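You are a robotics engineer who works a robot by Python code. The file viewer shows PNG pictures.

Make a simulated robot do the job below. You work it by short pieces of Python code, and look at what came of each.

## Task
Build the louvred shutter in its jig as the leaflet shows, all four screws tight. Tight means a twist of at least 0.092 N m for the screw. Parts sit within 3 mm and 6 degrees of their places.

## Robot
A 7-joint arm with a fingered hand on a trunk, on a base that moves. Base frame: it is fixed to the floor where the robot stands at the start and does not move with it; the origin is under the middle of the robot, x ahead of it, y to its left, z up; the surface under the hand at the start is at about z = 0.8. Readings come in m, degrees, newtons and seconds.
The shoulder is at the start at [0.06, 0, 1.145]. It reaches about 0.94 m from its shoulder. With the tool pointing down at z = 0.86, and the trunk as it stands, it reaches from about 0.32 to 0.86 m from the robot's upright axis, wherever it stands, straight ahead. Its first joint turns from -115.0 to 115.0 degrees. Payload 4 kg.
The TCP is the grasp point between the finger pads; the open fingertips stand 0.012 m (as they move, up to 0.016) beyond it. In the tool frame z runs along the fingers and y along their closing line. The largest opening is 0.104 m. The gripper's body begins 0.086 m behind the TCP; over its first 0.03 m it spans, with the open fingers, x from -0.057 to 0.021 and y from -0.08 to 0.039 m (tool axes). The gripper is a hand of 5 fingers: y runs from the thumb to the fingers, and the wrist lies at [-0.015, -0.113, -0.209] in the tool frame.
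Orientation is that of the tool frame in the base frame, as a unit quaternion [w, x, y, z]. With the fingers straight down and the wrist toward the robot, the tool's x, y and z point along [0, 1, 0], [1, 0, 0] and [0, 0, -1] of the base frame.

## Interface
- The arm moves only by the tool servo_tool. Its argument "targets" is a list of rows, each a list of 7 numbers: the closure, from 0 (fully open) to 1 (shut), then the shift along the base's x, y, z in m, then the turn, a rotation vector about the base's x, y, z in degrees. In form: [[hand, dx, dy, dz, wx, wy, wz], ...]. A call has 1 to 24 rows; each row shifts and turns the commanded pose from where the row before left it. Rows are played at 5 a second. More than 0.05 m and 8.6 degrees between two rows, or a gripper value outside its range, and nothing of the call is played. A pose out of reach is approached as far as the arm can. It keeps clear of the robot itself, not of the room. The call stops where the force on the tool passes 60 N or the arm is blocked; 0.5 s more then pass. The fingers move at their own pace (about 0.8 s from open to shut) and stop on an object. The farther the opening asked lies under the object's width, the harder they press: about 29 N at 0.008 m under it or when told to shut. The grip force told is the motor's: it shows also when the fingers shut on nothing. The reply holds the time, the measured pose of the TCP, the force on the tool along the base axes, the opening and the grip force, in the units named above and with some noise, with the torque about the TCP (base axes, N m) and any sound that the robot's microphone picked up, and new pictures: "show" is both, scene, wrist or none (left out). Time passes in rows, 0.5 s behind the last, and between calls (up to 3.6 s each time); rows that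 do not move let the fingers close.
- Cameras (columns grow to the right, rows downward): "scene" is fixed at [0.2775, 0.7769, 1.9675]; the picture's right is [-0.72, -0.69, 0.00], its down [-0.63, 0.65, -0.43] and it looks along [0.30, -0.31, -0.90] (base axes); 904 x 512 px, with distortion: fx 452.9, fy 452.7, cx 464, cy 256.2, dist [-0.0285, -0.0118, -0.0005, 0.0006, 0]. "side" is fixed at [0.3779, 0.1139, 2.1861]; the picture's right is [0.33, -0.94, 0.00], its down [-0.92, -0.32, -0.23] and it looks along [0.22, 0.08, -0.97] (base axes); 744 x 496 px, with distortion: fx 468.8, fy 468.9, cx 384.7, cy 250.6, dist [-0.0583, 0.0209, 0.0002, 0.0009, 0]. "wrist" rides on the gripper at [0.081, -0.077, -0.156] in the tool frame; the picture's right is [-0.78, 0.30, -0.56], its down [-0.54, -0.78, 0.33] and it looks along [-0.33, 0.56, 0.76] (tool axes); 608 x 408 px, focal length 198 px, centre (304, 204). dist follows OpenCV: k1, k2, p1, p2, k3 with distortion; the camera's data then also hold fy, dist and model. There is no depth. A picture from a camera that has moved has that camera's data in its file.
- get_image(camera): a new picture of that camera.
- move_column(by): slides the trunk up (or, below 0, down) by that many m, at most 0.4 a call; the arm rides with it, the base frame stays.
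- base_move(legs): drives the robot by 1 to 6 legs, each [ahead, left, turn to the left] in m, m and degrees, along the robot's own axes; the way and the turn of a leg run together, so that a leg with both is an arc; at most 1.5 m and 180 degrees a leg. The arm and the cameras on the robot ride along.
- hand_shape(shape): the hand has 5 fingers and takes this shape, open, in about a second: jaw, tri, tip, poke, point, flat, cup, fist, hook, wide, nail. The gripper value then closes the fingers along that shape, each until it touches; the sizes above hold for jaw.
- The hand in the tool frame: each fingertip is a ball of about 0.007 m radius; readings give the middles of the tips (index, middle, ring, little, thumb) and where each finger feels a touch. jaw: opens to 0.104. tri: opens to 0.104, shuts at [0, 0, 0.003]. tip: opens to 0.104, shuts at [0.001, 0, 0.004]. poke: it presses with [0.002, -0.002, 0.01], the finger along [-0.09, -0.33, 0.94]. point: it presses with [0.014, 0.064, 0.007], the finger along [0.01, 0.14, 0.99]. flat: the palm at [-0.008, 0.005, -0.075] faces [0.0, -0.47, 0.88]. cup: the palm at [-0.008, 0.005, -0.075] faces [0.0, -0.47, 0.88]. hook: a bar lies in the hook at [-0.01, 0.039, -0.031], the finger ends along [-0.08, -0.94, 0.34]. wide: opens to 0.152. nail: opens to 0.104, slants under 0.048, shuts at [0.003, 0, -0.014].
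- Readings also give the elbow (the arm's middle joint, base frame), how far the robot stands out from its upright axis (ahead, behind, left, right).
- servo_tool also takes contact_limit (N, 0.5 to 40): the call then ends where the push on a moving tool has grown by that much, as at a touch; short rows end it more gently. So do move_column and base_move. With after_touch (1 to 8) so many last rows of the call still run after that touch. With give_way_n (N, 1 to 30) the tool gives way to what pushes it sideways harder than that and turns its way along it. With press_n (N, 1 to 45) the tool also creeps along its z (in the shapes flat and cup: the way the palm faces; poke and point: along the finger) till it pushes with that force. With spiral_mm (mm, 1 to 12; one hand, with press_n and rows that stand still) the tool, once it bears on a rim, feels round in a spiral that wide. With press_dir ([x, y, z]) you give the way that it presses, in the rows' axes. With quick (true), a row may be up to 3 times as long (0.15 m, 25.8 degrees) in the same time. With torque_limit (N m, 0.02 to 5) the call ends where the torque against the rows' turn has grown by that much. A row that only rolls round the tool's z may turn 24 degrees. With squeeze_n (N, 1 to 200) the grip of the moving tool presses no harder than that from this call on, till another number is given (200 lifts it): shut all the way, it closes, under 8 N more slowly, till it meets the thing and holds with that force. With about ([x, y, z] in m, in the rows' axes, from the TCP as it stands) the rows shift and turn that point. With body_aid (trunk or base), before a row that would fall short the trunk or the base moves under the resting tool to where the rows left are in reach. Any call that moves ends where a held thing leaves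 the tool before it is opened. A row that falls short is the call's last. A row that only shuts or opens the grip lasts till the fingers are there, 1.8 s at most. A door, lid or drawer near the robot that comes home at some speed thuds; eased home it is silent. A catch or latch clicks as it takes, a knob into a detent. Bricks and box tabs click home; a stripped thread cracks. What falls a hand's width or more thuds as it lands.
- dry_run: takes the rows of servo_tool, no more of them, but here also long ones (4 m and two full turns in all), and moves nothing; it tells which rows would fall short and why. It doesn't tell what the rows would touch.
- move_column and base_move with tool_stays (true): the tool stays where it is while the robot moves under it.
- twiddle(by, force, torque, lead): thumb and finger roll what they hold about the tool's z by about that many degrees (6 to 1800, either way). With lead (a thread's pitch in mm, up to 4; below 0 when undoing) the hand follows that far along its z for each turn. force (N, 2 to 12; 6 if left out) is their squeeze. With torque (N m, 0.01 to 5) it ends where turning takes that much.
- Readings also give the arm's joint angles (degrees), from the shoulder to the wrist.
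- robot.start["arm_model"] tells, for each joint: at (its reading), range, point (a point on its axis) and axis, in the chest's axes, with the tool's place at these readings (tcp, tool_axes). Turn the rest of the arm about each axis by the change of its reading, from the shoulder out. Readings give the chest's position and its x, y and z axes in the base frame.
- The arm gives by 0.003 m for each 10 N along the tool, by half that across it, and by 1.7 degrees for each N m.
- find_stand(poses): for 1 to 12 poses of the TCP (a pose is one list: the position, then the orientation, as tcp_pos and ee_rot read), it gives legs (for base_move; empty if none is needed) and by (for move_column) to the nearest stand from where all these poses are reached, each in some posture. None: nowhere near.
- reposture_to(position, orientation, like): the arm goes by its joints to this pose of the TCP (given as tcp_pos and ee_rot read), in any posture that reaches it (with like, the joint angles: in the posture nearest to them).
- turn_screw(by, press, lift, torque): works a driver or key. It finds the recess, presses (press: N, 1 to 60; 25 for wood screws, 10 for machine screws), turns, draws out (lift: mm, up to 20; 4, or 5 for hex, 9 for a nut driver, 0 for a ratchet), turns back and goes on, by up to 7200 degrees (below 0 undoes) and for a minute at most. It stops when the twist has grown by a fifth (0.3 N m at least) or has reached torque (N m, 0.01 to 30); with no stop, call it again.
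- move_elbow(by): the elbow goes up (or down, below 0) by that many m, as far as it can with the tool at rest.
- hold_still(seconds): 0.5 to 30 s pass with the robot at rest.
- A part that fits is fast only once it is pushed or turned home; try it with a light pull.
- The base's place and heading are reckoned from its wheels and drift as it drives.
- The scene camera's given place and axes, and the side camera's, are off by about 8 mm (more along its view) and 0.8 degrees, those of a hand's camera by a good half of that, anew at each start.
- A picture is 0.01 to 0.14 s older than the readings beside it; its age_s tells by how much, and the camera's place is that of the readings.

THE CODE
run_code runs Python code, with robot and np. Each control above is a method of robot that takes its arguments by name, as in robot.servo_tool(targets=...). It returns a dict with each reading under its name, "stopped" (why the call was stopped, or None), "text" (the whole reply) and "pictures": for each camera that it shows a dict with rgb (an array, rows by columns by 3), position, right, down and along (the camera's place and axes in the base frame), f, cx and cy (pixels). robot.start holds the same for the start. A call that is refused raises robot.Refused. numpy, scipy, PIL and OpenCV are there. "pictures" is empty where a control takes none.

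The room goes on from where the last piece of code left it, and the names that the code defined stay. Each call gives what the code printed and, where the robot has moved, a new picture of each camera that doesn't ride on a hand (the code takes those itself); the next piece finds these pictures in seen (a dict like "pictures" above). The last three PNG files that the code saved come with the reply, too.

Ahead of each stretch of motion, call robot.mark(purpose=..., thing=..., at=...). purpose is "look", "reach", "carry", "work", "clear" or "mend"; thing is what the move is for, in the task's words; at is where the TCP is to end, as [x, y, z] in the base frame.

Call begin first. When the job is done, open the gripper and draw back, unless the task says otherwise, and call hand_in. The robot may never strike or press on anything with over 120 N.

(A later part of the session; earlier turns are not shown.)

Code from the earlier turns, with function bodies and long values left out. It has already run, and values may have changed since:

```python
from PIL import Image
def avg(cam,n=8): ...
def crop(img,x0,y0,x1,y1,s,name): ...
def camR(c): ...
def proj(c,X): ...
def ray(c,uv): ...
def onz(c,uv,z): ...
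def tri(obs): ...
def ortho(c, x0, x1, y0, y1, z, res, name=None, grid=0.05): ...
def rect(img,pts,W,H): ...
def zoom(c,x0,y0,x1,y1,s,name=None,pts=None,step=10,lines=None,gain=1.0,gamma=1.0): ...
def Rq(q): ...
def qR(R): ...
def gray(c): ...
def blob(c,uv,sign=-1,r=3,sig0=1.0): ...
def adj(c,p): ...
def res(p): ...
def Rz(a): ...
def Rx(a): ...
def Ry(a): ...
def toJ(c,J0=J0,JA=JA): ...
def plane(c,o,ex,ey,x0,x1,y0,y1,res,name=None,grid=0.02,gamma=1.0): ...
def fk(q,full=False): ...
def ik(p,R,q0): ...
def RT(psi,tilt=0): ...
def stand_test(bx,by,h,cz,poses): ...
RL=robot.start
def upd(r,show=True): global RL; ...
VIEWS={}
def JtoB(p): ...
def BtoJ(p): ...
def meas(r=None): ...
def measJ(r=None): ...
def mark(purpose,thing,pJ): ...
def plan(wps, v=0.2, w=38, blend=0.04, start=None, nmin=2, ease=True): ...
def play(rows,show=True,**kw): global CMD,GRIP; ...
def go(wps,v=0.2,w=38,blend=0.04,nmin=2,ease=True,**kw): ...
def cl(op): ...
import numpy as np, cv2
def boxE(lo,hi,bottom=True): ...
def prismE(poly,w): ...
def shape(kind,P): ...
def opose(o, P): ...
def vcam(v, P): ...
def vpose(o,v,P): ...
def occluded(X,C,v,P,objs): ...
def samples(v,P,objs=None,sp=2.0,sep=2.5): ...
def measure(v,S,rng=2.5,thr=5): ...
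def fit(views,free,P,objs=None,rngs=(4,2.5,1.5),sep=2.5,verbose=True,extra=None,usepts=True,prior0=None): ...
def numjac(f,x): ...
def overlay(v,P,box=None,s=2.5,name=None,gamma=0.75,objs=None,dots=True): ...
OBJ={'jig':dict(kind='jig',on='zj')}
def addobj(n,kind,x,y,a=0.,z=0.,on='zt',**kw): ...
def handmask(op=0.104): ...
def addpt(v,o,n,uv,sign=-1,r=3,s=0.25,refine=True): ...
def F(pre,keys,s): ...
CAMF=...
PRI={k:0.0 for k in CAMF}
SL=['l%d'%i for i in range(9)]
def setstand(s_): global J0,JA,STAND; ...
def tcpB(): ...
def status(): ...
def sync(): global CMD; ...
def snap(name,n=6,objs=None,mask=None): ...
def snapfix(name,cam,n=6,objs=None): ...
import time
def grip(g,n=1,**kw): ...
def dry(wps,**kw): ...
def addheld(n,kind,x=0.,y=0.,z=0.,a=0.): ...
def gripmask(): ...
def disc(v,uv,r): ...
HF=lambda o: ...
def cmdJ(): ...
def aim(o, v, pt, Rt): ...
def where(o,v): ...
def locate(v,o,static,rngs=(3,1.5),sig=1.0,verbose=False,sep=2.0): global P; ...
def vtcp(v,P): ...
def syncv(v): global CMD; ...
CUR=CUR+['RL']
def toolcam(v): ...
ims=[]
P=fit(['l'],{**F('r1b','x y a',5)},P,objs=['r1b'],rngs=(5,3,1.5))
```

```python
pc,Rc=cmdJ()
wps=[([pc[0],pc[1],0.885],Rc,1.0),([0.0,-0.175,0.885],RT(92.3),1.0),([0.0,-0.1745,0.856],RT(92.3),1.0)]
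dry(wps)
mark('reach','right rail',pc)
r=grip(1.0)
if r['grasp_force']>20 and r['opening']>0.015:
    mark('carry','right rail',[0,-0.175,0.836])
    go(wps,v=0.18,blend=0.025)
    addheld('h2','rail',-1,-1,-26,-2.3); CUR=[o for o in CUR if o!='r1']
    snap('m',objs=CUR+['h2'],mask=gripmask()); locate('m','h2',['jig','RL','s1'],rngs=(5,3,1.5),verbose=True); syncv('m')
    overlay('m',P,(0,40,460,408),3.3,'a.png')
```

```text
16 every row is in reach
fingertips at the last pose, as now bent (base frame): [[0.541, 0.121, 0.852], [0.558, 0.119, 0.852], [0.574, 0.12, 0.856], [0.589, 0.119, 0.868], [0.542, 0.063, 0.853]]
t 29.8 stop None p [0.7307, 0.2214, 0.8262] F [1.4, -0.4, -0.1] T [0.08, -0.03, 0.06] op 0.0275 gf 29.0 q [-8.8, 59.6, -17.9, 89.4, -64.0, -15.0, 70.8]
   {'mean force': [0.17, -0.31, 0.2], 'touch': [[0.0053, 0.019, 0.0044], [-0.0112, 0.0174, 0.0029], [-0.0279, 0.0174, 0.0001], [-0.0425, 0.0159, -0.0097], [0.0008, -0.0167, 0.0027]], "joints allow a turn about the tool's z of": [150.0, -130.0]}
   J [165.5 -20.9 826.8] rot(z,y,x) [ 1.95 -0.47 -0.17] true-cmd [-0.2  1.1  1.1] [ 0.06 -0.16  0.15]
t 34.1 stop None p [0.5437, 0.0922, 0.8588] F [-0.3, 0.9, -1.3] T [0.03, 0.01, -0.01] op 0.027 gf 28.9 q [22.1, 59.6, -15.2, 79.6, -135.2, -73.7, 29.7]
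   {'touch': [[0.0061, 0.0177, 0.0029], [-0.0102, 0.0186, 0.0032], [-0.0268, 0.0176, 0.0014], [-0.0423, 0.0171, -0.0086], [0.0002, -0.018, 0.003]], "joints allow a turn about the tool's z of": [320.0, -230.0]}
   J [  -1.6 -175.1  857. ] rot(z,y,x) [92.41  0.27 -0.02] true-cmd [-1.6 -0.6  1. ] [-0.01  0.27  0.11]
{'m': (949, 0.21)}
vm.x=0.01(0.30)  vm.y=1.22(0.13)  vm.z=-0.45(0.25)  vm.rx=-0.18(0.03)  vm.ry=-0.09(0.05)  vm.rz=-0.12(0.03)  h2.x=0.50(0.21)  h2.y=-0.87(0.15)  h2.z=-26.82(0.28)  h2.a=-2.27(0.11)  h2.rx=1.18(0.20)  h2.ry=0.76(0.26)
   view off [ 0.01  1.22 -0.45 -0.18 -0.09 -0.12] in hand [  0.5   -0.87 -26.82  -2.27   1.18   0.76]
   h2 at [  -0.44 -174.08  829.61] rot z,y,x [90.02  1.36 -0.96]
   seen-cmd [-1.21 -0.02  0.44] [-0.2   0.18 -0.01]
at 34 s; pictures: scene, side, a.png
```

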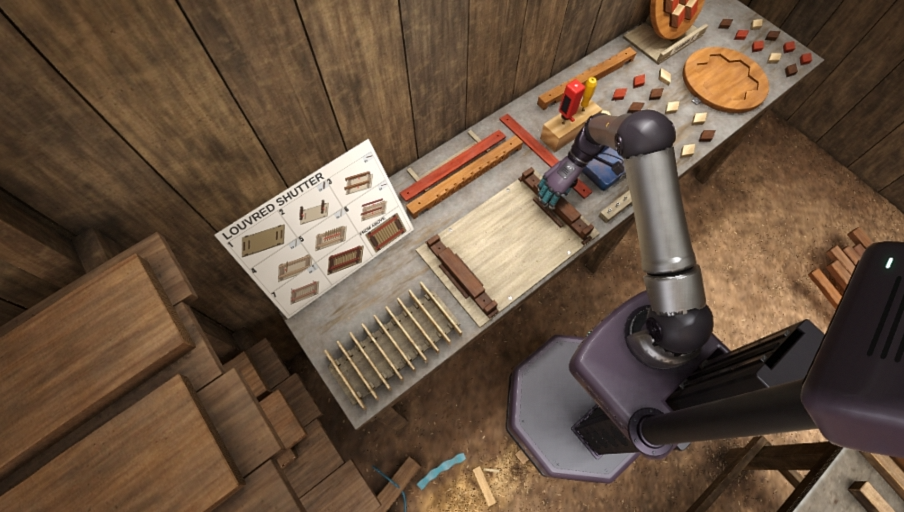

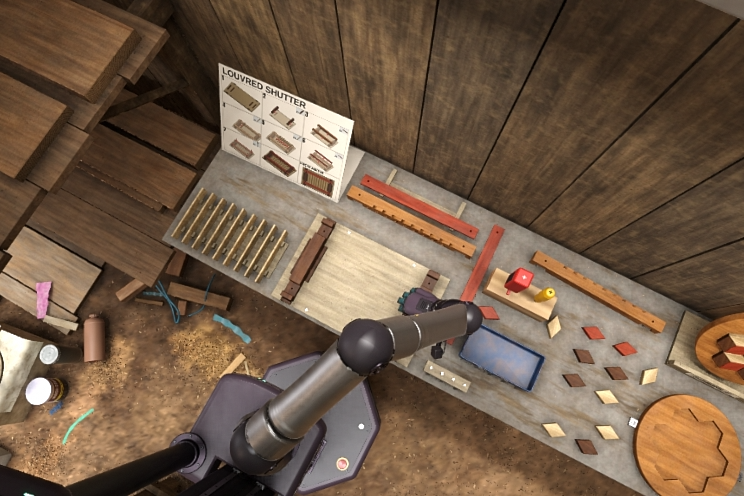

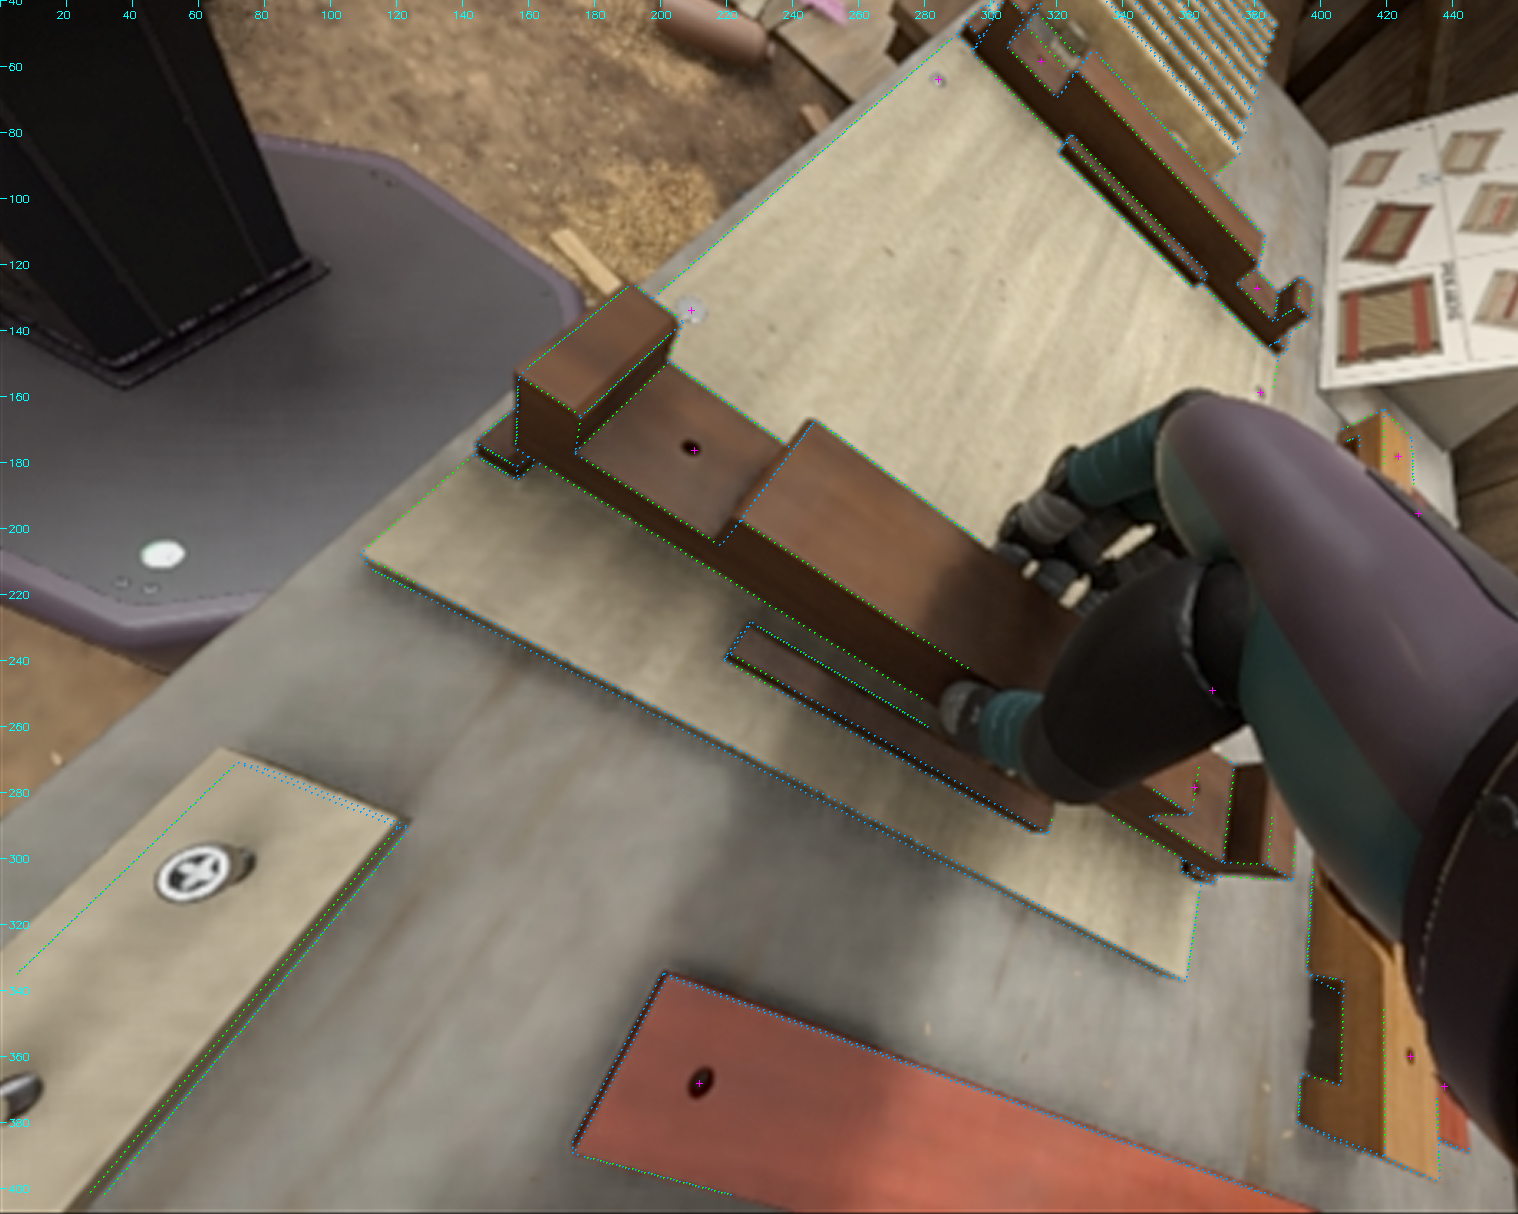

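```python
def autoblob(v,o,n,rad,s=.3,sign=-1):
    c=vcam(v,P); p,R=vpose(o,v,P); X=p+R@shape(OBJ[o]['kind'],P)[2][n]; uv=proj(c,X); d=(X-c['position'])@c['along']
    H,W=c['rgb'].shape[:2]; rp=rad*c['f']/d; r=int(np.ceil(rp*1.7+1.5))
    if d<20 or not(r+1<uv[0]<W-r-2 and r+1<uv[1]<H-r-2): return
    m=VIEWS[v].get('mask')
    if m is not None and m[int(uv[1]),int(uv[0])]: return
    if occluded(X[None]+R[:,2]*.3,c['position'],v,P,VIEWS[v]['objs'])[0]: return
    cosi=abs((c['position']-X)@R[:,2])/np.linalg.norm(c['position']-X)
    if cosi<0.45: return
    g=gray(VIEWS[v]); u,vv=int(round(uv[0])),int(round(uv[1])); I=g[vv-r:vv+r+1,u-r:u+r+1]
    bg=np.median(np.r_[I[0],I[-1],I[:,0],I[:,-1]]); pk=g[vv-1:vv+2,u-1:u+2].mean()
    if sign*(pk-bg)<12: return
    b=disc(v,np.round(uv),r) if rp>2.5 else blob(VIEWS[v],uv,sign,max(2,r-1))
    if np.linalg.norm(b-uv)<2.5 and np.linalg.norm(b-uv)>0: VIEWS[v].setdefault('pts',{})[(o,n)]=(b,s); return np.round(b-uv,2)
def autopts(v,objs=None):
    out={}
    for o in objs or VIEWS[v]['objs']:
        k=OBJ[o]['kind']
        if k in('rail','stile','strip','stileF','stileN'):
            for n in 'LR': out[o,n]=autoblob(v,o,n,2.3)
        if k=='jig':
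            for n in('FL','FR','NL','NR'): out[o,n]=autoblob(v,o,n,5,.4,1)
    return {k:x for k,x in out.items() if x is not None}
for v in 'ghilm': print(v,autopts(v))
vs=['S0','D0','0','a','b','c','d','f','g','h','i','l','m','Dc','Sc']
fr={**CAMF,**F('A','x y',20),'A.a':2,**F('0','x y',20),'0.a':2,**F('','zt zj hx hy jsx jsy',5),'w.f':1,'w.cx':.7,'w.cy':.7}
for o in('r1','r1b','r2','r2b','RL','s1','s2','c1','c2'): fr.update(F(o,'x y a',5))
fr.update({'c1.z':5,'sH':3,'cH':2,'rD':2}); fr.update(F('','gh jw jl gg gw gl sx sl rL rW rH rN sL sW sD sN cL cW',3)); fr.update(HF('h1')); fr.update(HF('h2'))
for v in '0abcdfghilm': fr.update({**F('v'+v,'x y z',.7),**F('v'+v,'rx ry rz',.06)})
PRI.update({k:0 for k in fr if k[0]=='v'})
t=time.time()
P=fit(vs,fr,P,rngs=(1.5,1.2),sep=2.0,prior0=PRI,objs=[o for o in OBJ if o not in['blk','std']+SL]); print(time.time()-t)
where('h1','h'); where('h2','m')
```

```text
g {('jig', 'NL'): array([-0.39, -0.47]), ('h1', 'L'): array([-0.91, -0.89]), ('h1', 'R'): array([0.64, 0.47])}
h {('jig', 'NL'): array([-0.44, -0.42]), ('h1', 'L'): array([-0.94, -0.8 ]), ('h1', 'R'): array([0.71, 0.58])}
i {('jig', 'FL'): array([0.63, 0.35]), ('r1', 'L'): array([0.2 , 0.06]), ('s1', 'L'): array([0.15, 0.28]), ('c1', 'L'): array([0.04, 0.02])}
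l {('r1b', 'L'): array([-0.16, -0.19]), ('s1', 'L'): array([0.92, 0.55]), ('c1', 'L'): array([0.22, 0.06])}
m {('c2', 'R'): array([ 0.53, -0.29]), ('h2', 'L'): array([-0.91, -0.94]), ('h2', 'R'): array([0.94, 0.28])}
{'S0': (879, 0.13), 'D0': (927, 0.16), '0': (545, 0.26), 'a': (267, 0.21), 'b': (540, 0.29), 'c': (380, 0.24), 'd': (521, 0.21), 'f': (773, 0.14), 'g': (714, 0.14), 'h': (718, 0.14), 'i': (1095, 0.14), 'l': (1003, 0.14), 'm': (1042, 0.16), 'Dc': (300, 0.14), 'Sc': (43, 0.15)}
w.x=-2.74(0.40)  w.y=-5.68(0.48)  w.z=0.16(0.66)  w.rx=0.29(0.08)  w.ry=0.27(0.05)  w.rz=0.20(0.08)  S.x=3.39(2.48)  S.y=-0.11(1.75)  S.z=0.53(1.90)  S.rx=-0.08(0.07)  S.ry=1.35(0.11)  S.rz=-0.62(0.11)  D.x=3.74(4.72)  D.y=-2.83(2.11)  D.z=-5.48(2.07)  D.rx=0.30(0.08)  D.ry=-0.32(0.19)  D.rz=-0.17(0.11)  A.x=567.71(0.39)  A.y=263.61(0.36)  A.a=-7.88(0.07)  0.x=566.51(0.94)  0.y=256.47(0.97)  0.a=-8.22(0.11)  zt=799.35(0.61)  zj=810.60(0.60)  hx=97.75(0.14)  hy=175.30(0.20)  jsx=132.30(0.19)  jsy=110.15(0.18)  w.f=-0.63(0.35)  w.cx=-0.89(0.30)  w.cy=0.09(0.32)  r1.x=182.88(0.24)  r1.y=-20.82(0.15)  r1.a=-0.02(0.06)  r1b.x=169.37(0.24)  r1b.y=-21.43(0.17)  r1b.a=1.52(0.06)  r2.x=74.11(0.27)  r2.y=442.32(0.50)  r2.a=-0.07(0.08)  r2b.x=103.75(0.28)  r2b.y=379.92(0.45)  r2b.a=0.03(0.07)  RL.x=-0.25(0.17)  RL.y=175.85(0.43)  RL.a=90.07(0.18)  s1.x=245.80(0.33)  s1.y=-40.49(0.15)  s1.a=-0.26(0.05)  s2.x=306.62(0.57)  s2.y=-625.87(0.89)  s2.a=-3.47(0.09)  c1.x=304.51(0.48)  c1.y=-39.90(0.23)  c1.a=-0.05(0.09)  c2.x=166.78(0.32)  c2.y=-292.19(0.40)  c2.a=-89.20(0.08)  c1.z=9.57(0.41)  sH=34.79(0.14)  cH=6.83(0.22)  rD=16.79(0.10)  gh=8.36(0.12)  jw=142.71(0.19)  jl=225.22(0.27)  gg=19.50(0.13)  gw=10.83(0.13)  gl=60.17(0.27)  sx=131.06(0.20)  sl=15.69(0.11)  rL=260.26(0.33)  rW=35.83(0.09)  rH=34.75(0.11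)  rN=36.28(0.17)  sL=419.95(0.55)  sW=35.43(0.19)  sD=17.36(0.16)  sN=36.43(0.27)  cL=389.91(0.66)  cW=34.71(0.25)  h1.x=-1.06(0.35)  h1.y=-0.99(0.30)  h1.z=-23.02(0.58)  h1.a=-2.37(0.10)  h1.rx=-0.56(0.13)  h1.ry=-0.13(0.17)  h2.x=0.47(0.39)  h2.y=-0.26(0.32)  h2.z=-26.77(0.62)  h2.a=-2.43(0.13)  h2.rx=0.87(0.21)  h2.ry=0.56(0.27)  v0.x=-0.03(0.70)  v0.y=0.01(0.70)  v0.z=0.33(0.51)  v0.rx=-0.02(0.05)  v0.ry=0.00(0.05)  v0.rz=0.00(0.06)  va.x=0.13(0.49)  va.y=-0.21(0.51)  va.z=0.14(0.45)  va.rx=0.01(0.04)  va.ry=-0.02(0.05)  va.rz=-0.01(0.04)  vb.x=-0.13(0.46)  vb.y=0.28(0.46)  vb.z=-0.92(0.41)  vb.rx=0.05(0.05)  vb.ry=0.02(0.05)  vb.rz=-0.00(0.05)  vc.x=0.53(0.44)  vc.y=-0.17(0.45)  vc.z=-0.26(0.41)  vc.rx=0.03(0.05)  vc.ry=-0.02(0.06)  vc.rz=-0.00(0.05)  vd.x=-0.72(0.39)  vd.y=0.50(0.41)  vd.z=0.62(0.32)  vd.rx=-0.02(0.05)  vd.ry=0.03(0.06)  vd.rz=0.01(0.05)  vf.x=-0.07(0.37)  vf.y=-0.09(0.39)  vf.z=-0.82(0.30)  vf.rx=0.01(0.05)  vf.ry=0.04(0.05)  vf.rz=0.02(0.04)  vg.x=0.83(0.37)  vg.y=0.36(0.40)  vg.z=0.70(0.30)  vg.rx=0.03(0.06)  vg.ry=-0.01(0.05)  vg.rz=-0.05(0.04)  vh.x=-0.60(0.38)  vh.y=-0.51(0.39)  vh.z=0.58(0.30)  vh.rx=-0.01(0.05)  vh.ry=-0.00(0.05)  vh.rz=-0.01(0.04)  vi.x=-0.26(0.43)  vi.y=-0.65(0.44)  vi.z=-0.14(0.29)  vi.rx=-0.00(0.04)  vi.ry=0.01(0.05)  vi.rz=0.04(0.04)  vl.x=0.24(0.42)  vl.y=0.32(0.44)  vl.z=0.38(0.30)  vl.rx=-0.08(0.04)  vl.ry=0.03(0.05)  vl.rz=0.07(0.04)  vm.x=0.07(0.48)  vm.y=0.19(0.48)  vm.z=-0.57(0.32)  vm.rx=0.02(0.05)  vm.ry=-0.00(0.05)  vm.rz=-0.07(0.04)
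112.24807286262512
   h1 at [  0.1  175.08 811.62] rot z,y,x [90.18 -0.01  0.07]
   h2 at [  -0.85 -174.14  829.7 ] rot z,y,x [89.94  1.13 -0.56]
at 34 s; pictures: none, as the robot has not moved
```

```python
setstand('A'); syncv('m')
p1,R1=aim('h2','m',[0,-P['hy'],P['zj']+11.5],Rz(90)); p2,R2=aim('h2','m',[0,-P['hy'],P['zj']-2.5],Rz(90))
go([(p1,R1,1.0),(p2,R2,1.0)],v=0.022,w=5,blend=0.001,ease=False,contact_limit=4)
snap('n',objs=CUR+['h2'],mask=gripmask()); autopts('n'); locate('n','h2',['jig','RL','s1','c2']); syncv('n')
overlay('n',P,(80,100,460,408),4,'a.png')
```

```text
seen-cmd [-0.25 -0.43  0.04] [0.2  0.09 0.05]
t 35.9 stop stopped in row 5: the force on the tool changed by as much as was asked; the commanded pose now lies on the row's line, as far along as the tool got p [0.5447, 0.0915, 0.8374] F [0.2, -1.0, -0.7] T [-0.03, 0.01, -0.1] op 0.027 gf 29.1 q [22.8, 61.9, -14.6, 79.0, -133.9, -72.4, 27.6]
   {'touch': [[0.0067, 0.0178, 0.0033], [-0.0097, 0.0183, 0.0033], [-0.0269, 0.0172, 0.001], [-0.0422, 0.0172, -0.0083], [-0.0001, -0.0188, 0.0027]], "joints allow a turn about the tool's z of": [320.0, -220.0], 'stopped in row 5': "the force on the tool changed by as much as was asked; the commanded pose now lies on the row's line, as far along as the tool got"}
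   J [   0.1 -174.5  836.6] rot(z,y,x) [92.33 -0.79  0.42] true-cmd [-0.7 -0.8 -0.8] [-0.23  0.07  0.07]
   view off [ 0.18 -1.25  1.21  0.15 -0.02  0.  ] in hand [  0.5    0.01 -26.97  -2.33   0.75   0.57]
   h2 at [   0.67 -174.58  811.07] rot z,y,x [90.   -0.07 -0.  ]
   seen-cmd [-0.48 -1.71  0.63] [-0.09  0.05  0.07]
at 36 s; pictures: scene, side, a.png
```

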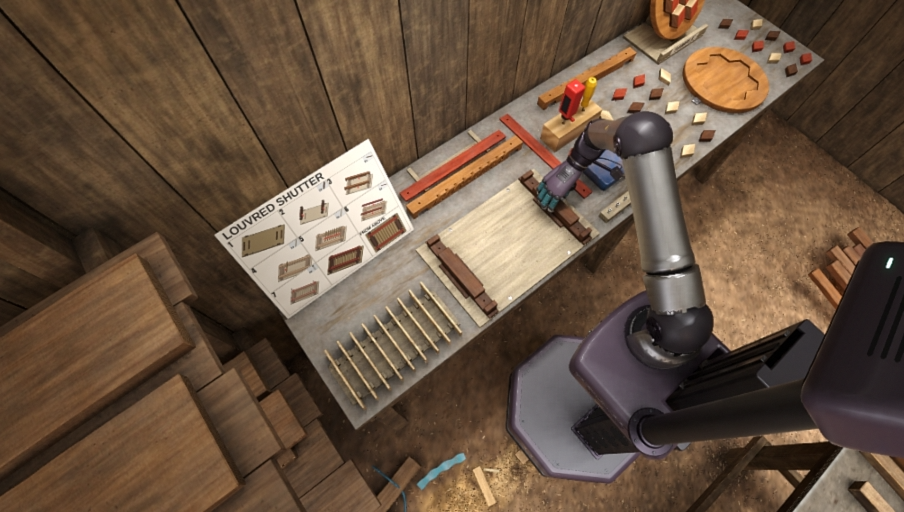

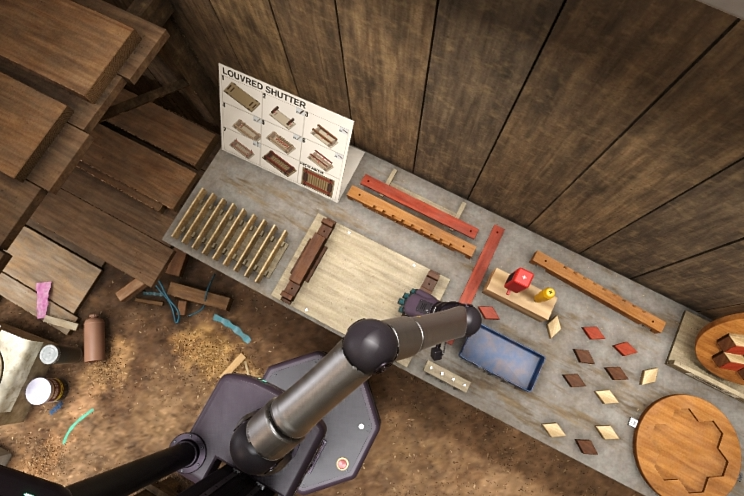

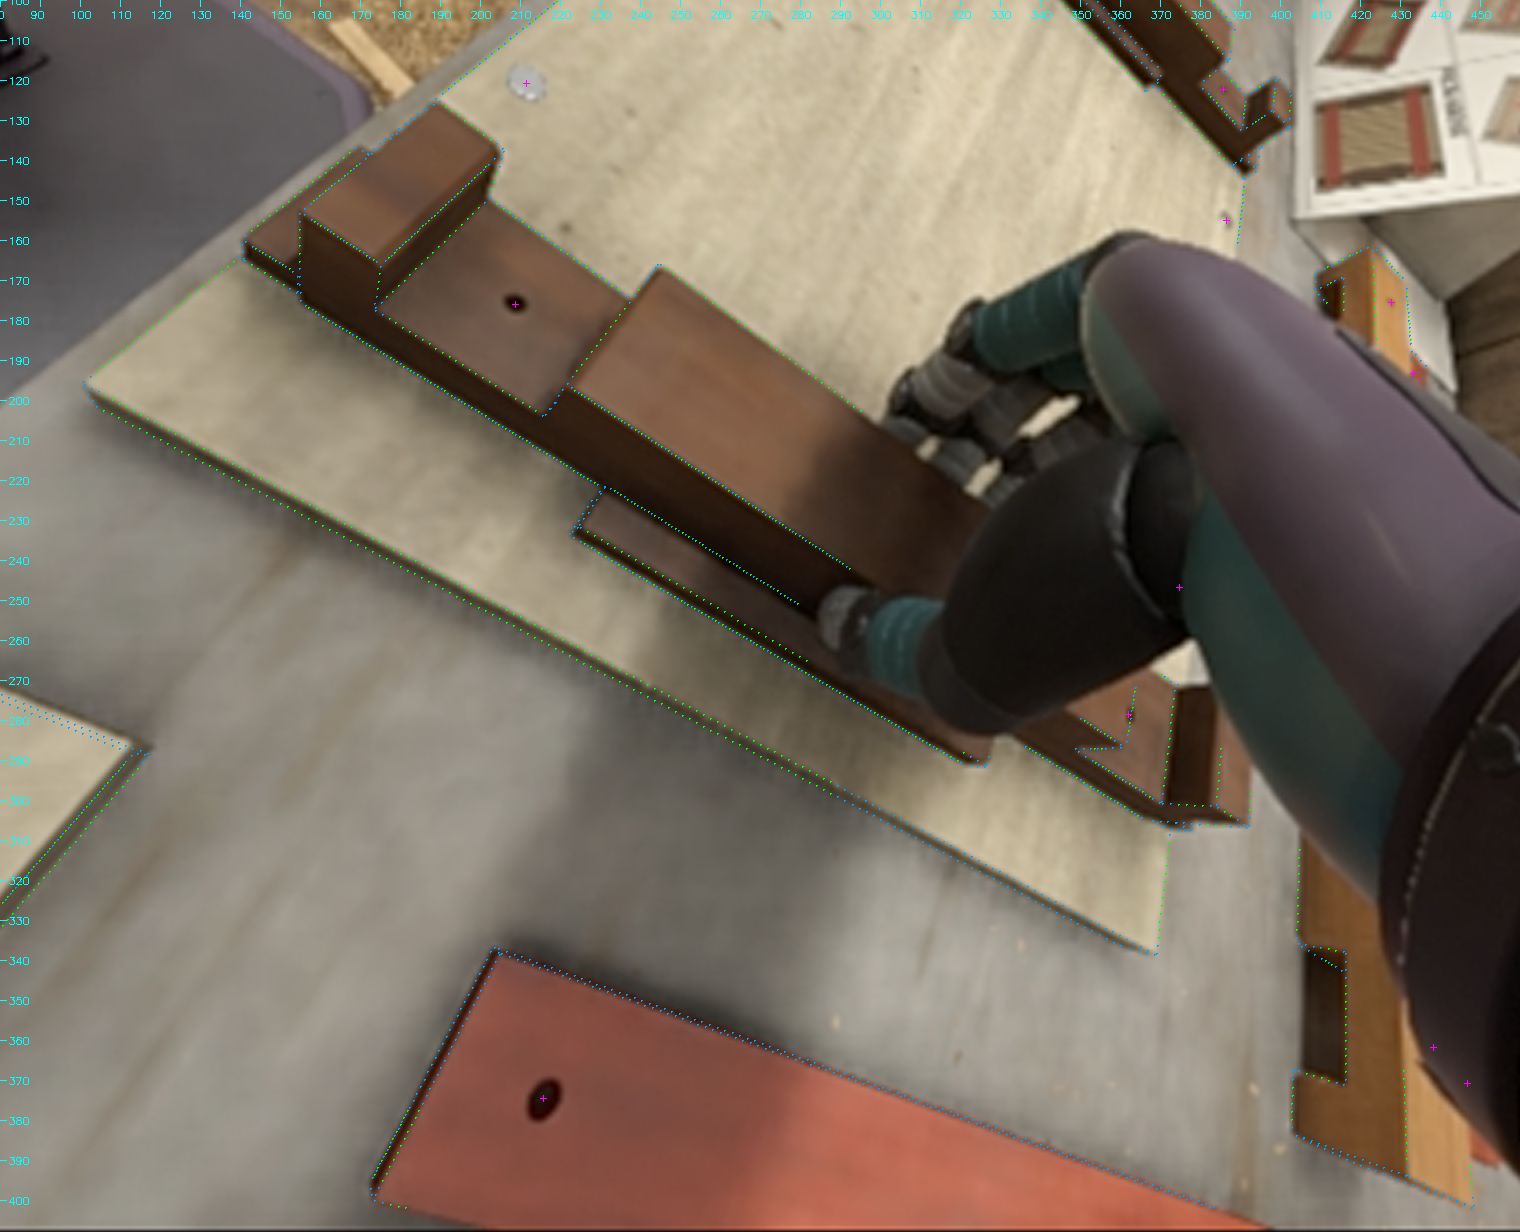

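```python
pc,Rc=cmdJ()
mark('clear','right rail',[pc[0],pc[1],0.885])
grip(cl(0.052))
mark('reach','far stile',[0.2455,-0.0395,0.826])
addobj('RR','rail',0.6,-174.7,90.,on='zj'); CUR=CUR+['RR']
wps=[([pc[0],pc[1],0.885],Rc,None),([0.2455,-0.0395,0.895],RT(2),cl(0.048)),([0.2455,-0.0395,0.862],RT(2),None)]
dry(wps)
go(wps,v=0.2,blend=0.025)
snap('o'); autopts('o'); locate('o',None,['jig','s1','c1','RL','RR']); syncv('o')
overlay('o',P,(0,40,460,408),3.3,'a.png')
```

```text
t 37.0 stop None p [0.5442, 0.0916, 0.8371] F [-0.1, 0.3, -0.5] T [-0.01, 0.01, -0.06] op 0.0521 gf 0.1 q [22.8, 61.9, -14.6, 79.0, -133.9, -72.4, 27.5]
   {'mean force': [0.23, -0.26, -0.3], "joints allow a turn about the tool's z of": [320.0, -220.0]}
   J [  -0.3 -174.4  836.3] rot(z,y,x) [92.4  -0.75  0.43] true-cmd [-0.6  1.  -1.7] [-0.14  0.06  0.07]
16 every row is in reach
fingertips at the last pose, as now bent (base frame): [[0.839, 0.195, 0.857], [0.837, 0.178, 0.857], [0.837, 0.162, 0.861], [0.837, 0.147, 0.873], [0.771, 0.196, 0.858]]
t 41.6 stop None p [0.8046, 0.1929, 0.8607] F [-0.1, -0.2, 0.0] T [-0.01, -0.01, -0.01] op 0.0487 gf 0.0 q [-9.5, 65.1, -26.3, 70.5, -107.1, -22.4, 119.8]
   {"joints allow a turn about the tool's z of": [30.0, -80.0]}
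   J [244.7 -37.2 861.2] rot(z,y,x) [ 2.34  0.27 -0.05] true-cmd [-0.8  2.3 -0.8] [-0.05  0.27  0.34]
   view off [-0.55 -1.42 -0.2  -0.02 -0.01 -0.02]
   seen-cmd [-1.35  0.77 -0.98] [-0.07  0.26  0.32]
at 42 s; pictures: scene, side, a.png
```

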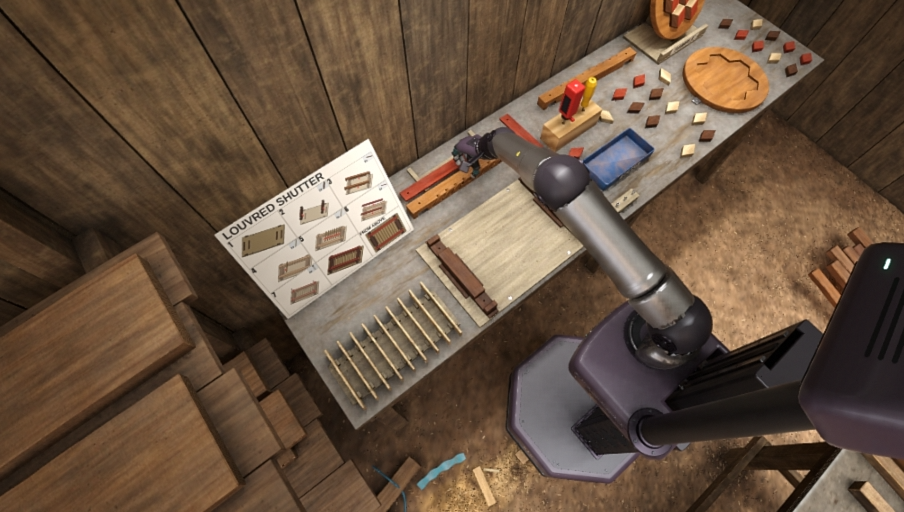

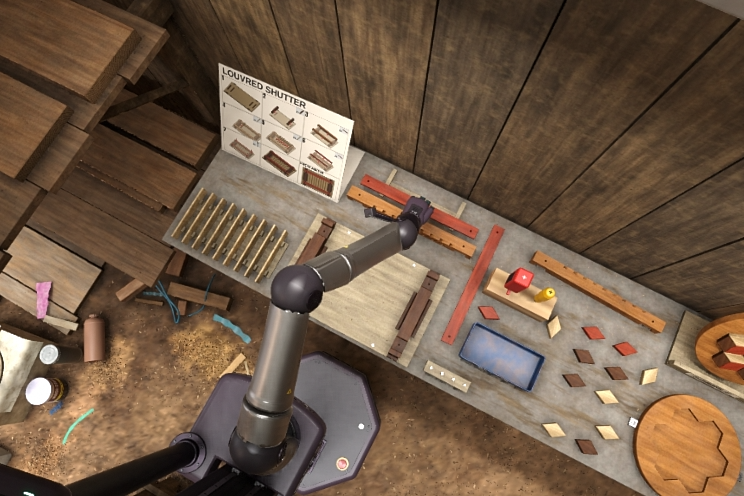

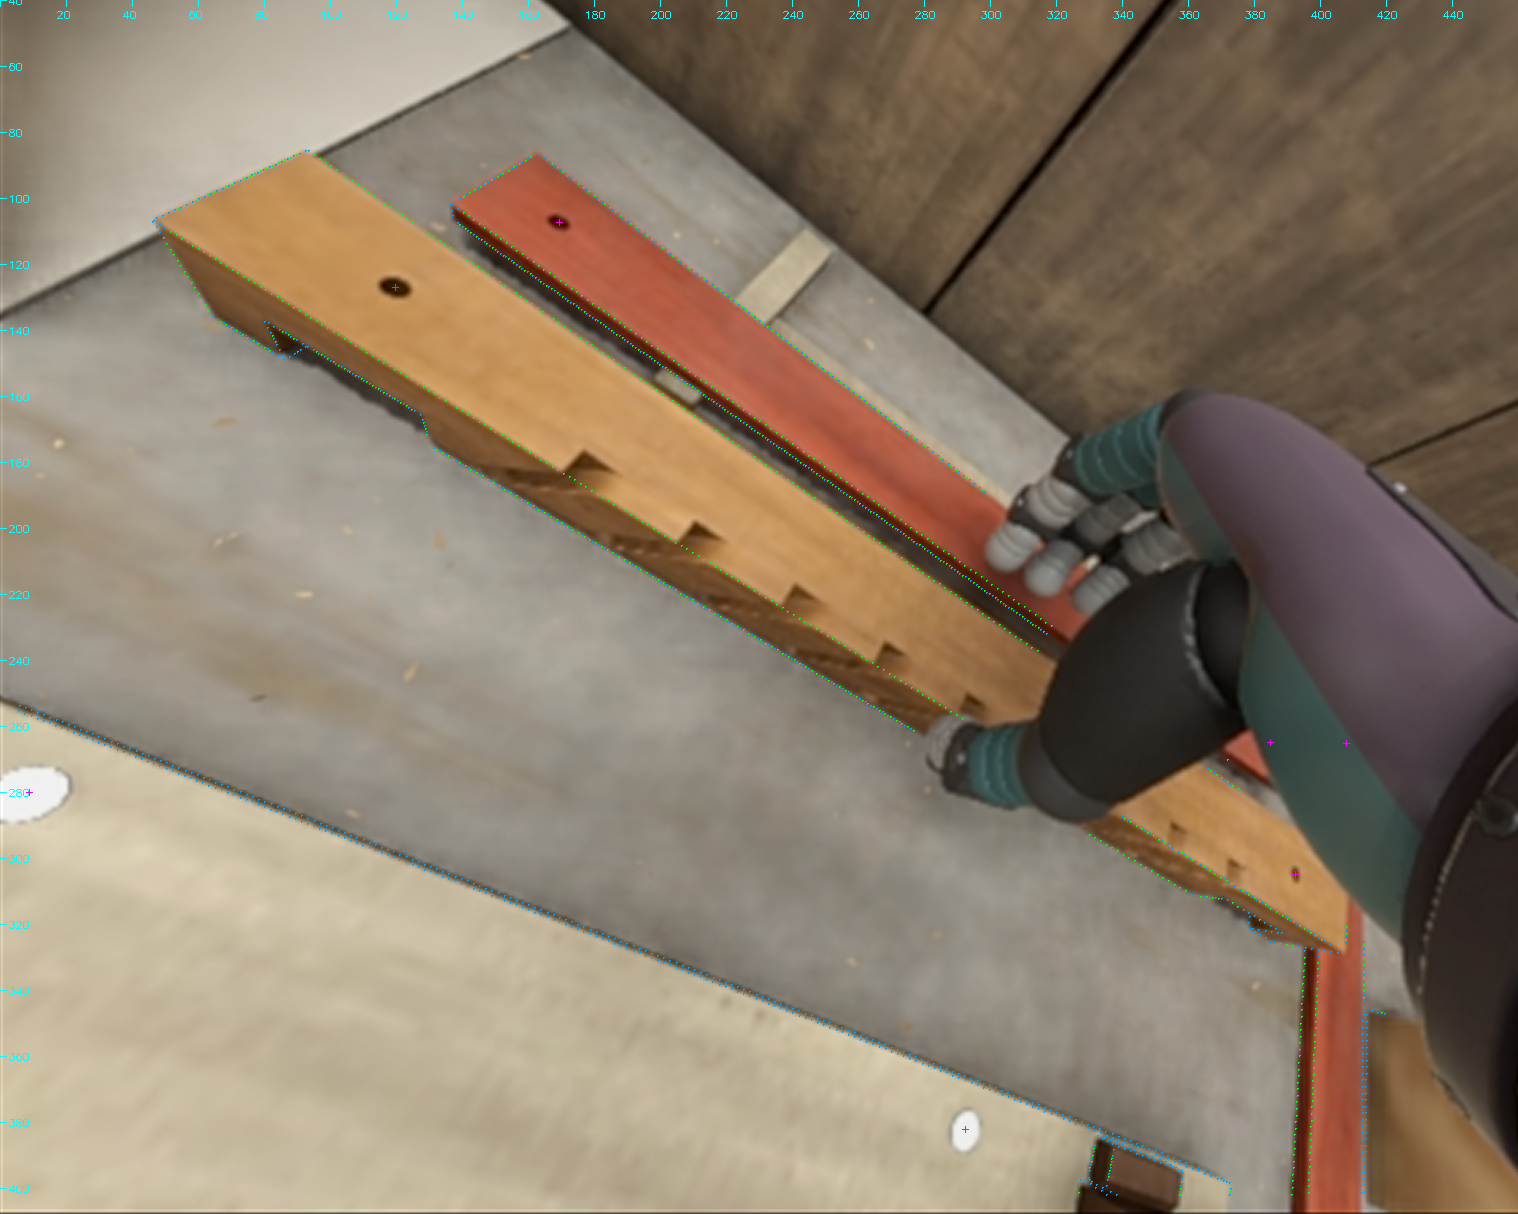

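```python
def objcam(v,o):
    c=dict(vcam(v,P)); p,R=vpose(o,v,P); c['position']=R.T@(c['position']-p)
    for k in('right','down','along'): c[k]=R.T@c[k]
    return c
def planemm(c,o,ex,ey,x0,x1,y0,y1,res,gamma=0.7,grid=10,gain=1.0):
    c=dict(c); c['rgb']=np.clip(255*gain*(c['f32']/255.)**gamma,0,255).astype(np.uint8)
    im=plane(c,o,ex,ey,x0,x1,y0,y1,res,None,grid=0)
    for g in np.arange(np.ceil(x0/grid)*grid,x1,grid):
        u=int(round((g-x0)/res)); cv2.line(im,(u,0),(u,8),(0,255,255),1); cv2.putText(im,'%d'%g,(u-12,20),0,0.4,(0,255,255),1)
    for g in np.arange(np.ceil(y0/grid)*grid,y1,grid):
        w=int(round((y1-g)/res)); cv2.line(im,(0,w),(8,w),(0,255,255),1); cv2.putText(im,'%d'%g,(10,w+4),0,0.4,(0,255,255),1)
    return im
ims=[planemm(objcam('o','s1'),[0,0,P['sH']],[0,-1,0],[1,0,0],-135,25,-25,5,0.1)]
ims.append(planemm(objcam('i','s1'),[0,0,P['sH']],[0,-1,0],[1,0,0],-135,25,-25,5,0.1))
ims.append(planemm(objcam('l','s1'),[-P['sW']/2,0,0],[0,-1,0],[0,0,1],-200,-40,-5,42,0.1,0.6,gain=1.2))
Image.fromarray(np.vstack(ims)).save('a.png')
ims=[planemm(objcam('o','s1'),[0,0,P['sH']],[0,-1,0],[1,0,0],25,185,-25,5,0.1)]
ims.append(planemm(objcam('n','s1'),[-P['sW']/2,0,0],[0,-1,0],[0,0,1],60,220,-5,42,0.1,0.6,gain=1.2))
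ims.append(planemm(objcam('h','s1'),[-P['sW']/2,0,0],[0,-1,0],[0,0,1],-220,-60,-5,42,0.1,0.6,gain=1.2))
Image.fromarray(np.vstack(ims)).save('b.png')
```

```text
at 42 s; pictures: a.png, b.png
```

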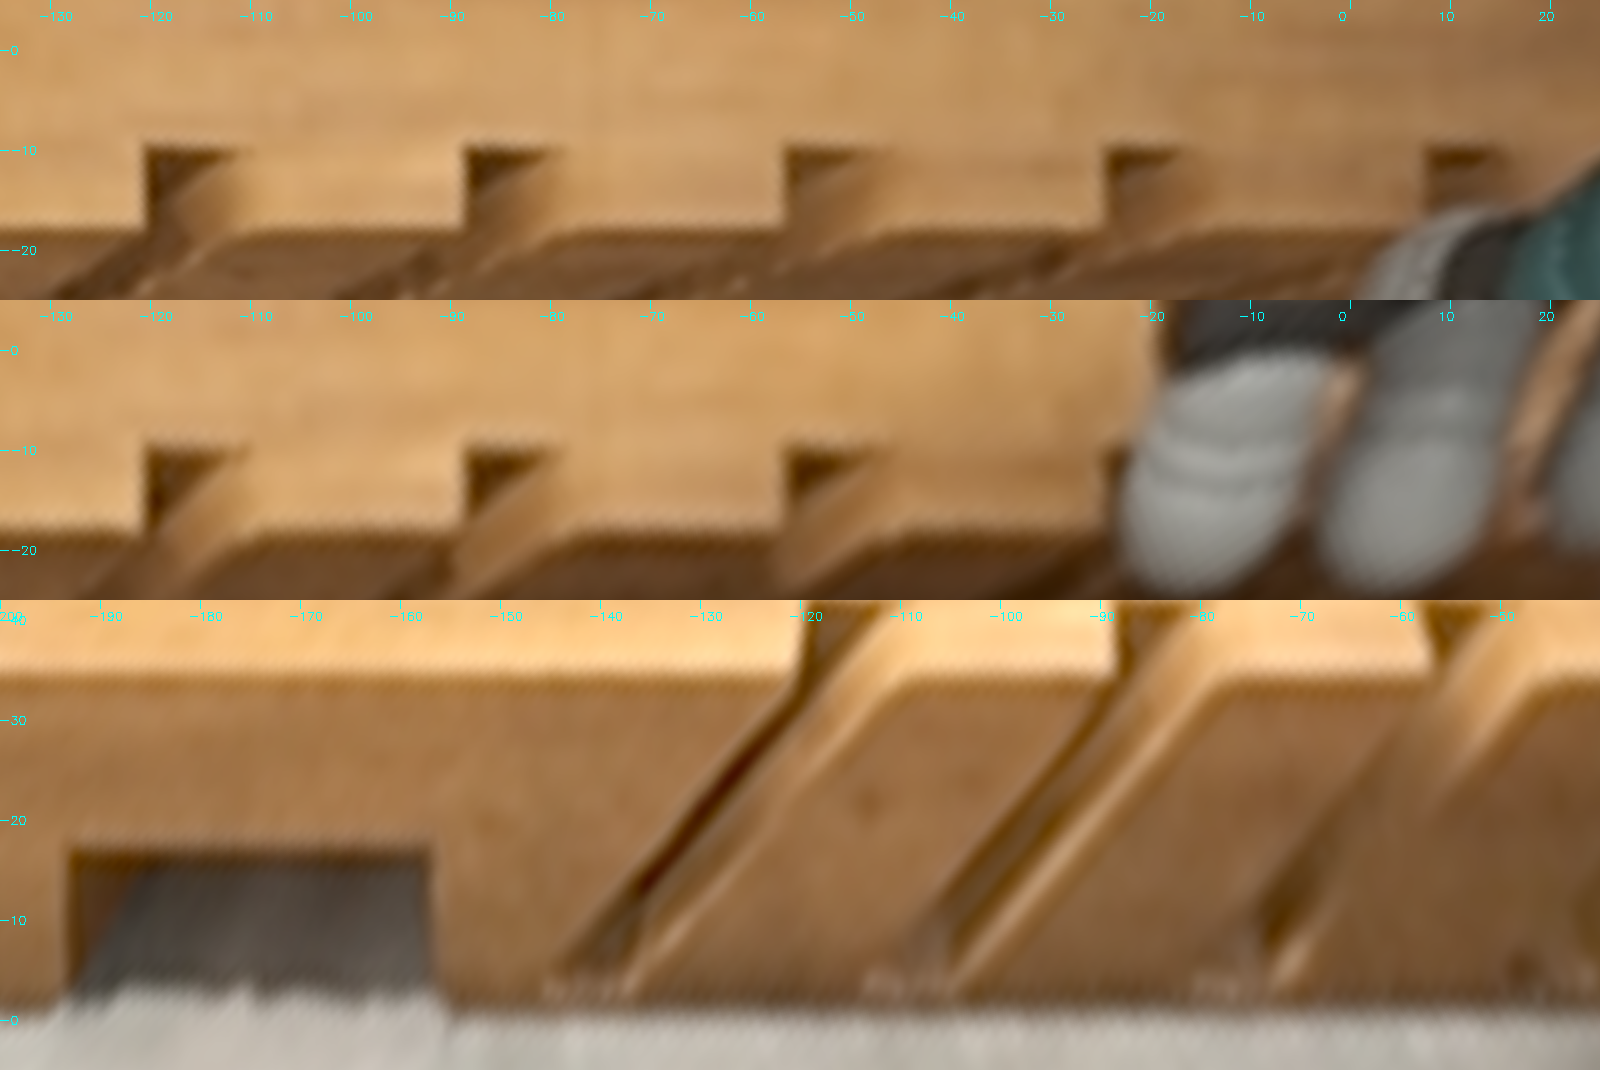

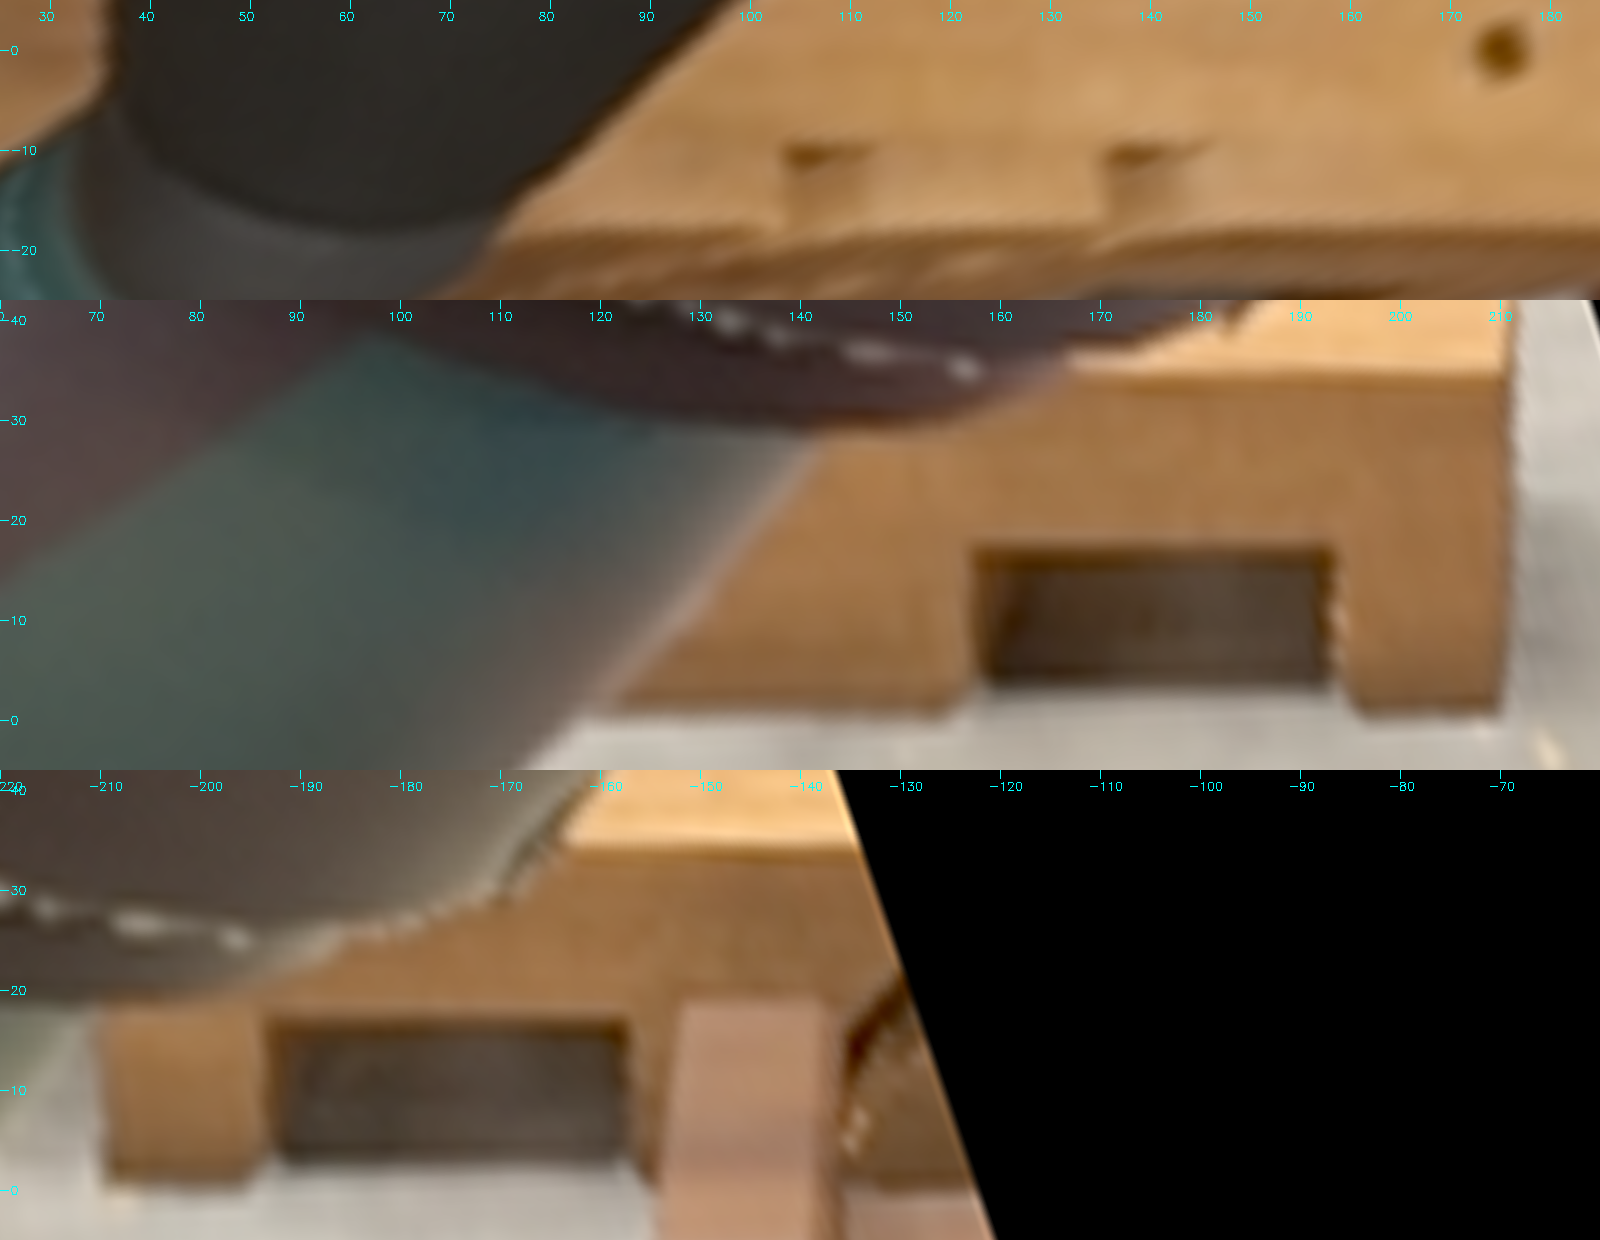

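```python
r=go([([0.2455,-0.0365,0.850],RT(2),None),([0.2455,-0.0365,0.826],RT(2),None)],v=0.025,ease=False,blend=0.003,contact_limit=4)
if not r['stopped']:
    r=grip(1.0)
    pc,Rc=cmdJ()
    if r['grasp_force']>20 and r['opening']>0.015:
        mark('carry','far stile',[0.0977,0.004,0.838])
        go([([pc[0],pc[1],0.885],Rc,1.0),([0.098,0.004,0.890],RT(2.3),1.0),([0.098,0.004,0.884],RT(2.3),1.0)],v=0.14,blend=0.025)
        addheld('h3','stile',0,-4,-27,-2.3); CUR=[o for o in CUR if o!='s1']
        snap('p',objs=CUR+['h3'],mask=gripmask()); locate('p','h3',['jig','RL','RR','c1'],rngs=(6,3,1.5)); print(autopts('p')); locate('p','h3',['jig','RL','RR','c1'],rngs=(1.5,),verbose=True); syncv('p')
        overlay('p',P,(0,40,460,408),3.3,'a.png')
```

```text
t 43.6 stop None p [0.8082, 0.1957, 0.8267] F [-0.4, 0.2, 0.0] T [0.01, 0.0, -0.01] op 0.0487 gf 0.0 q [-7.7, 68.5, -22.5, 69.1, -102.6, -18.5, 114.4]
   {"joints allow a turn about the tool's z of": [30.0, -70.0]}
   J [247.2 -36.9 826.9] rot(z,y,x) [ 1.89 -0.45 -0.07] true-cmd [ 1.7 -0.4  0.9] [-0.07 -0.45 -0.11]
t 45.2 stop None p [0.8077, 0.1956, 0.8266] F [0.2, 0.0, 0.8] T [-0.04, 0.02, 0.16] op 0.0251 gf 28.8 q [-7.5, 68.5, -22.3, 69.2, -102.5, -18.5, 113.9]
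   {'mean force': [0.46, 0.17, 0.61], 'touch': [[0.0057, 0.0168, 0.004], [-0.0111, 0.0161, 0.0036], [-0.0278, 0.0156, 0.0002], [-0.0425, 0.0149, -0.0086], [0.0001, -0.0195, 0.0032]], "joints allow a turn about the tool's z of": [30.0, -70.0]}
   J [246.8 -36.5 825.8] rot(z,y,x) [ 2.02 -0.33 -0.04] true-cmd [ 1.3 -0.  -0.2] [-0.04 -0.33  0.02]
t 47.8 stop None p [0.6662, 0.2544, 0.8849] F [0.5, 1.1, -2.7] T [0.01, 0.02, 0.02] op 0.0235 gf 28.9 q [-16.8, 46.3, -22.7, 106.2, -56.8, -16.2, 65.0]
   {'touch': [[0.0062, 0.0167, 0.0043], [-0.0111, 0.015, 0.0041], [-0.0268, 0.0139, -0.0003], [-0.042, 0.013, -0.0081], [-0.0001, -0.0188, 0.0031]], "joints allow a turn about the tool's z of": [190.0, -340.0]}
   J [ 99.8   3.5 885.4] rot(z,y,x) [ 1.86 -0.42 -0.03] true-cmd [ 1.8 -0.5  1.4] [-0.03 -0.42 -0.44]
   view off [-0.36  0.08 -0.69  0.06 -0.    0.05] in hand [  4.27  -5.51 -31.38  -2.01   3.16  -3.11]
   h3 at [104.16  -1.5  853.31] rot z,y,x [ 0.1  -3.53  3.19]
{('c1', 'L'): array([ 0.01, -0.47]), ('RL', 'R'): array([-0.01, -0.62]), ('h3', 'L'): array([-1.02,  0.65])}
{'p': (1025, 0.37)}
vp.x=-0.49(0.26)  vp.y=0.06(0.27)  vp.z=-0.68(0.15)  vp.rx=0.06(0.05)  vp.ry=0.00(0.04)  vp.rz=0.04(0.04)  h3.x=4.58(0.34)  h3.y=-5.61(0.45)  h3.z=-30.76(0.54)  h3.a=-1.94(0.11)  h3.rx=2.93(0.18)  h3.ry=-4.06(0.51)
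   view off [-0.49  0.06 -0.68  0.06  0.    0.04] in hand [  4.58  -5.61 -30.76  -1.94   2.93  -4.06]
   h3 at [104.31  -1.63 853.93] rot z,y,x [ 0.19 -4.47  2.97]
   seen-cmd [ 1.33 -0.2   0.66] [ 0.04 -0.42 -0.4 ]
at 48 s; pictures: scene, side, a.png
```

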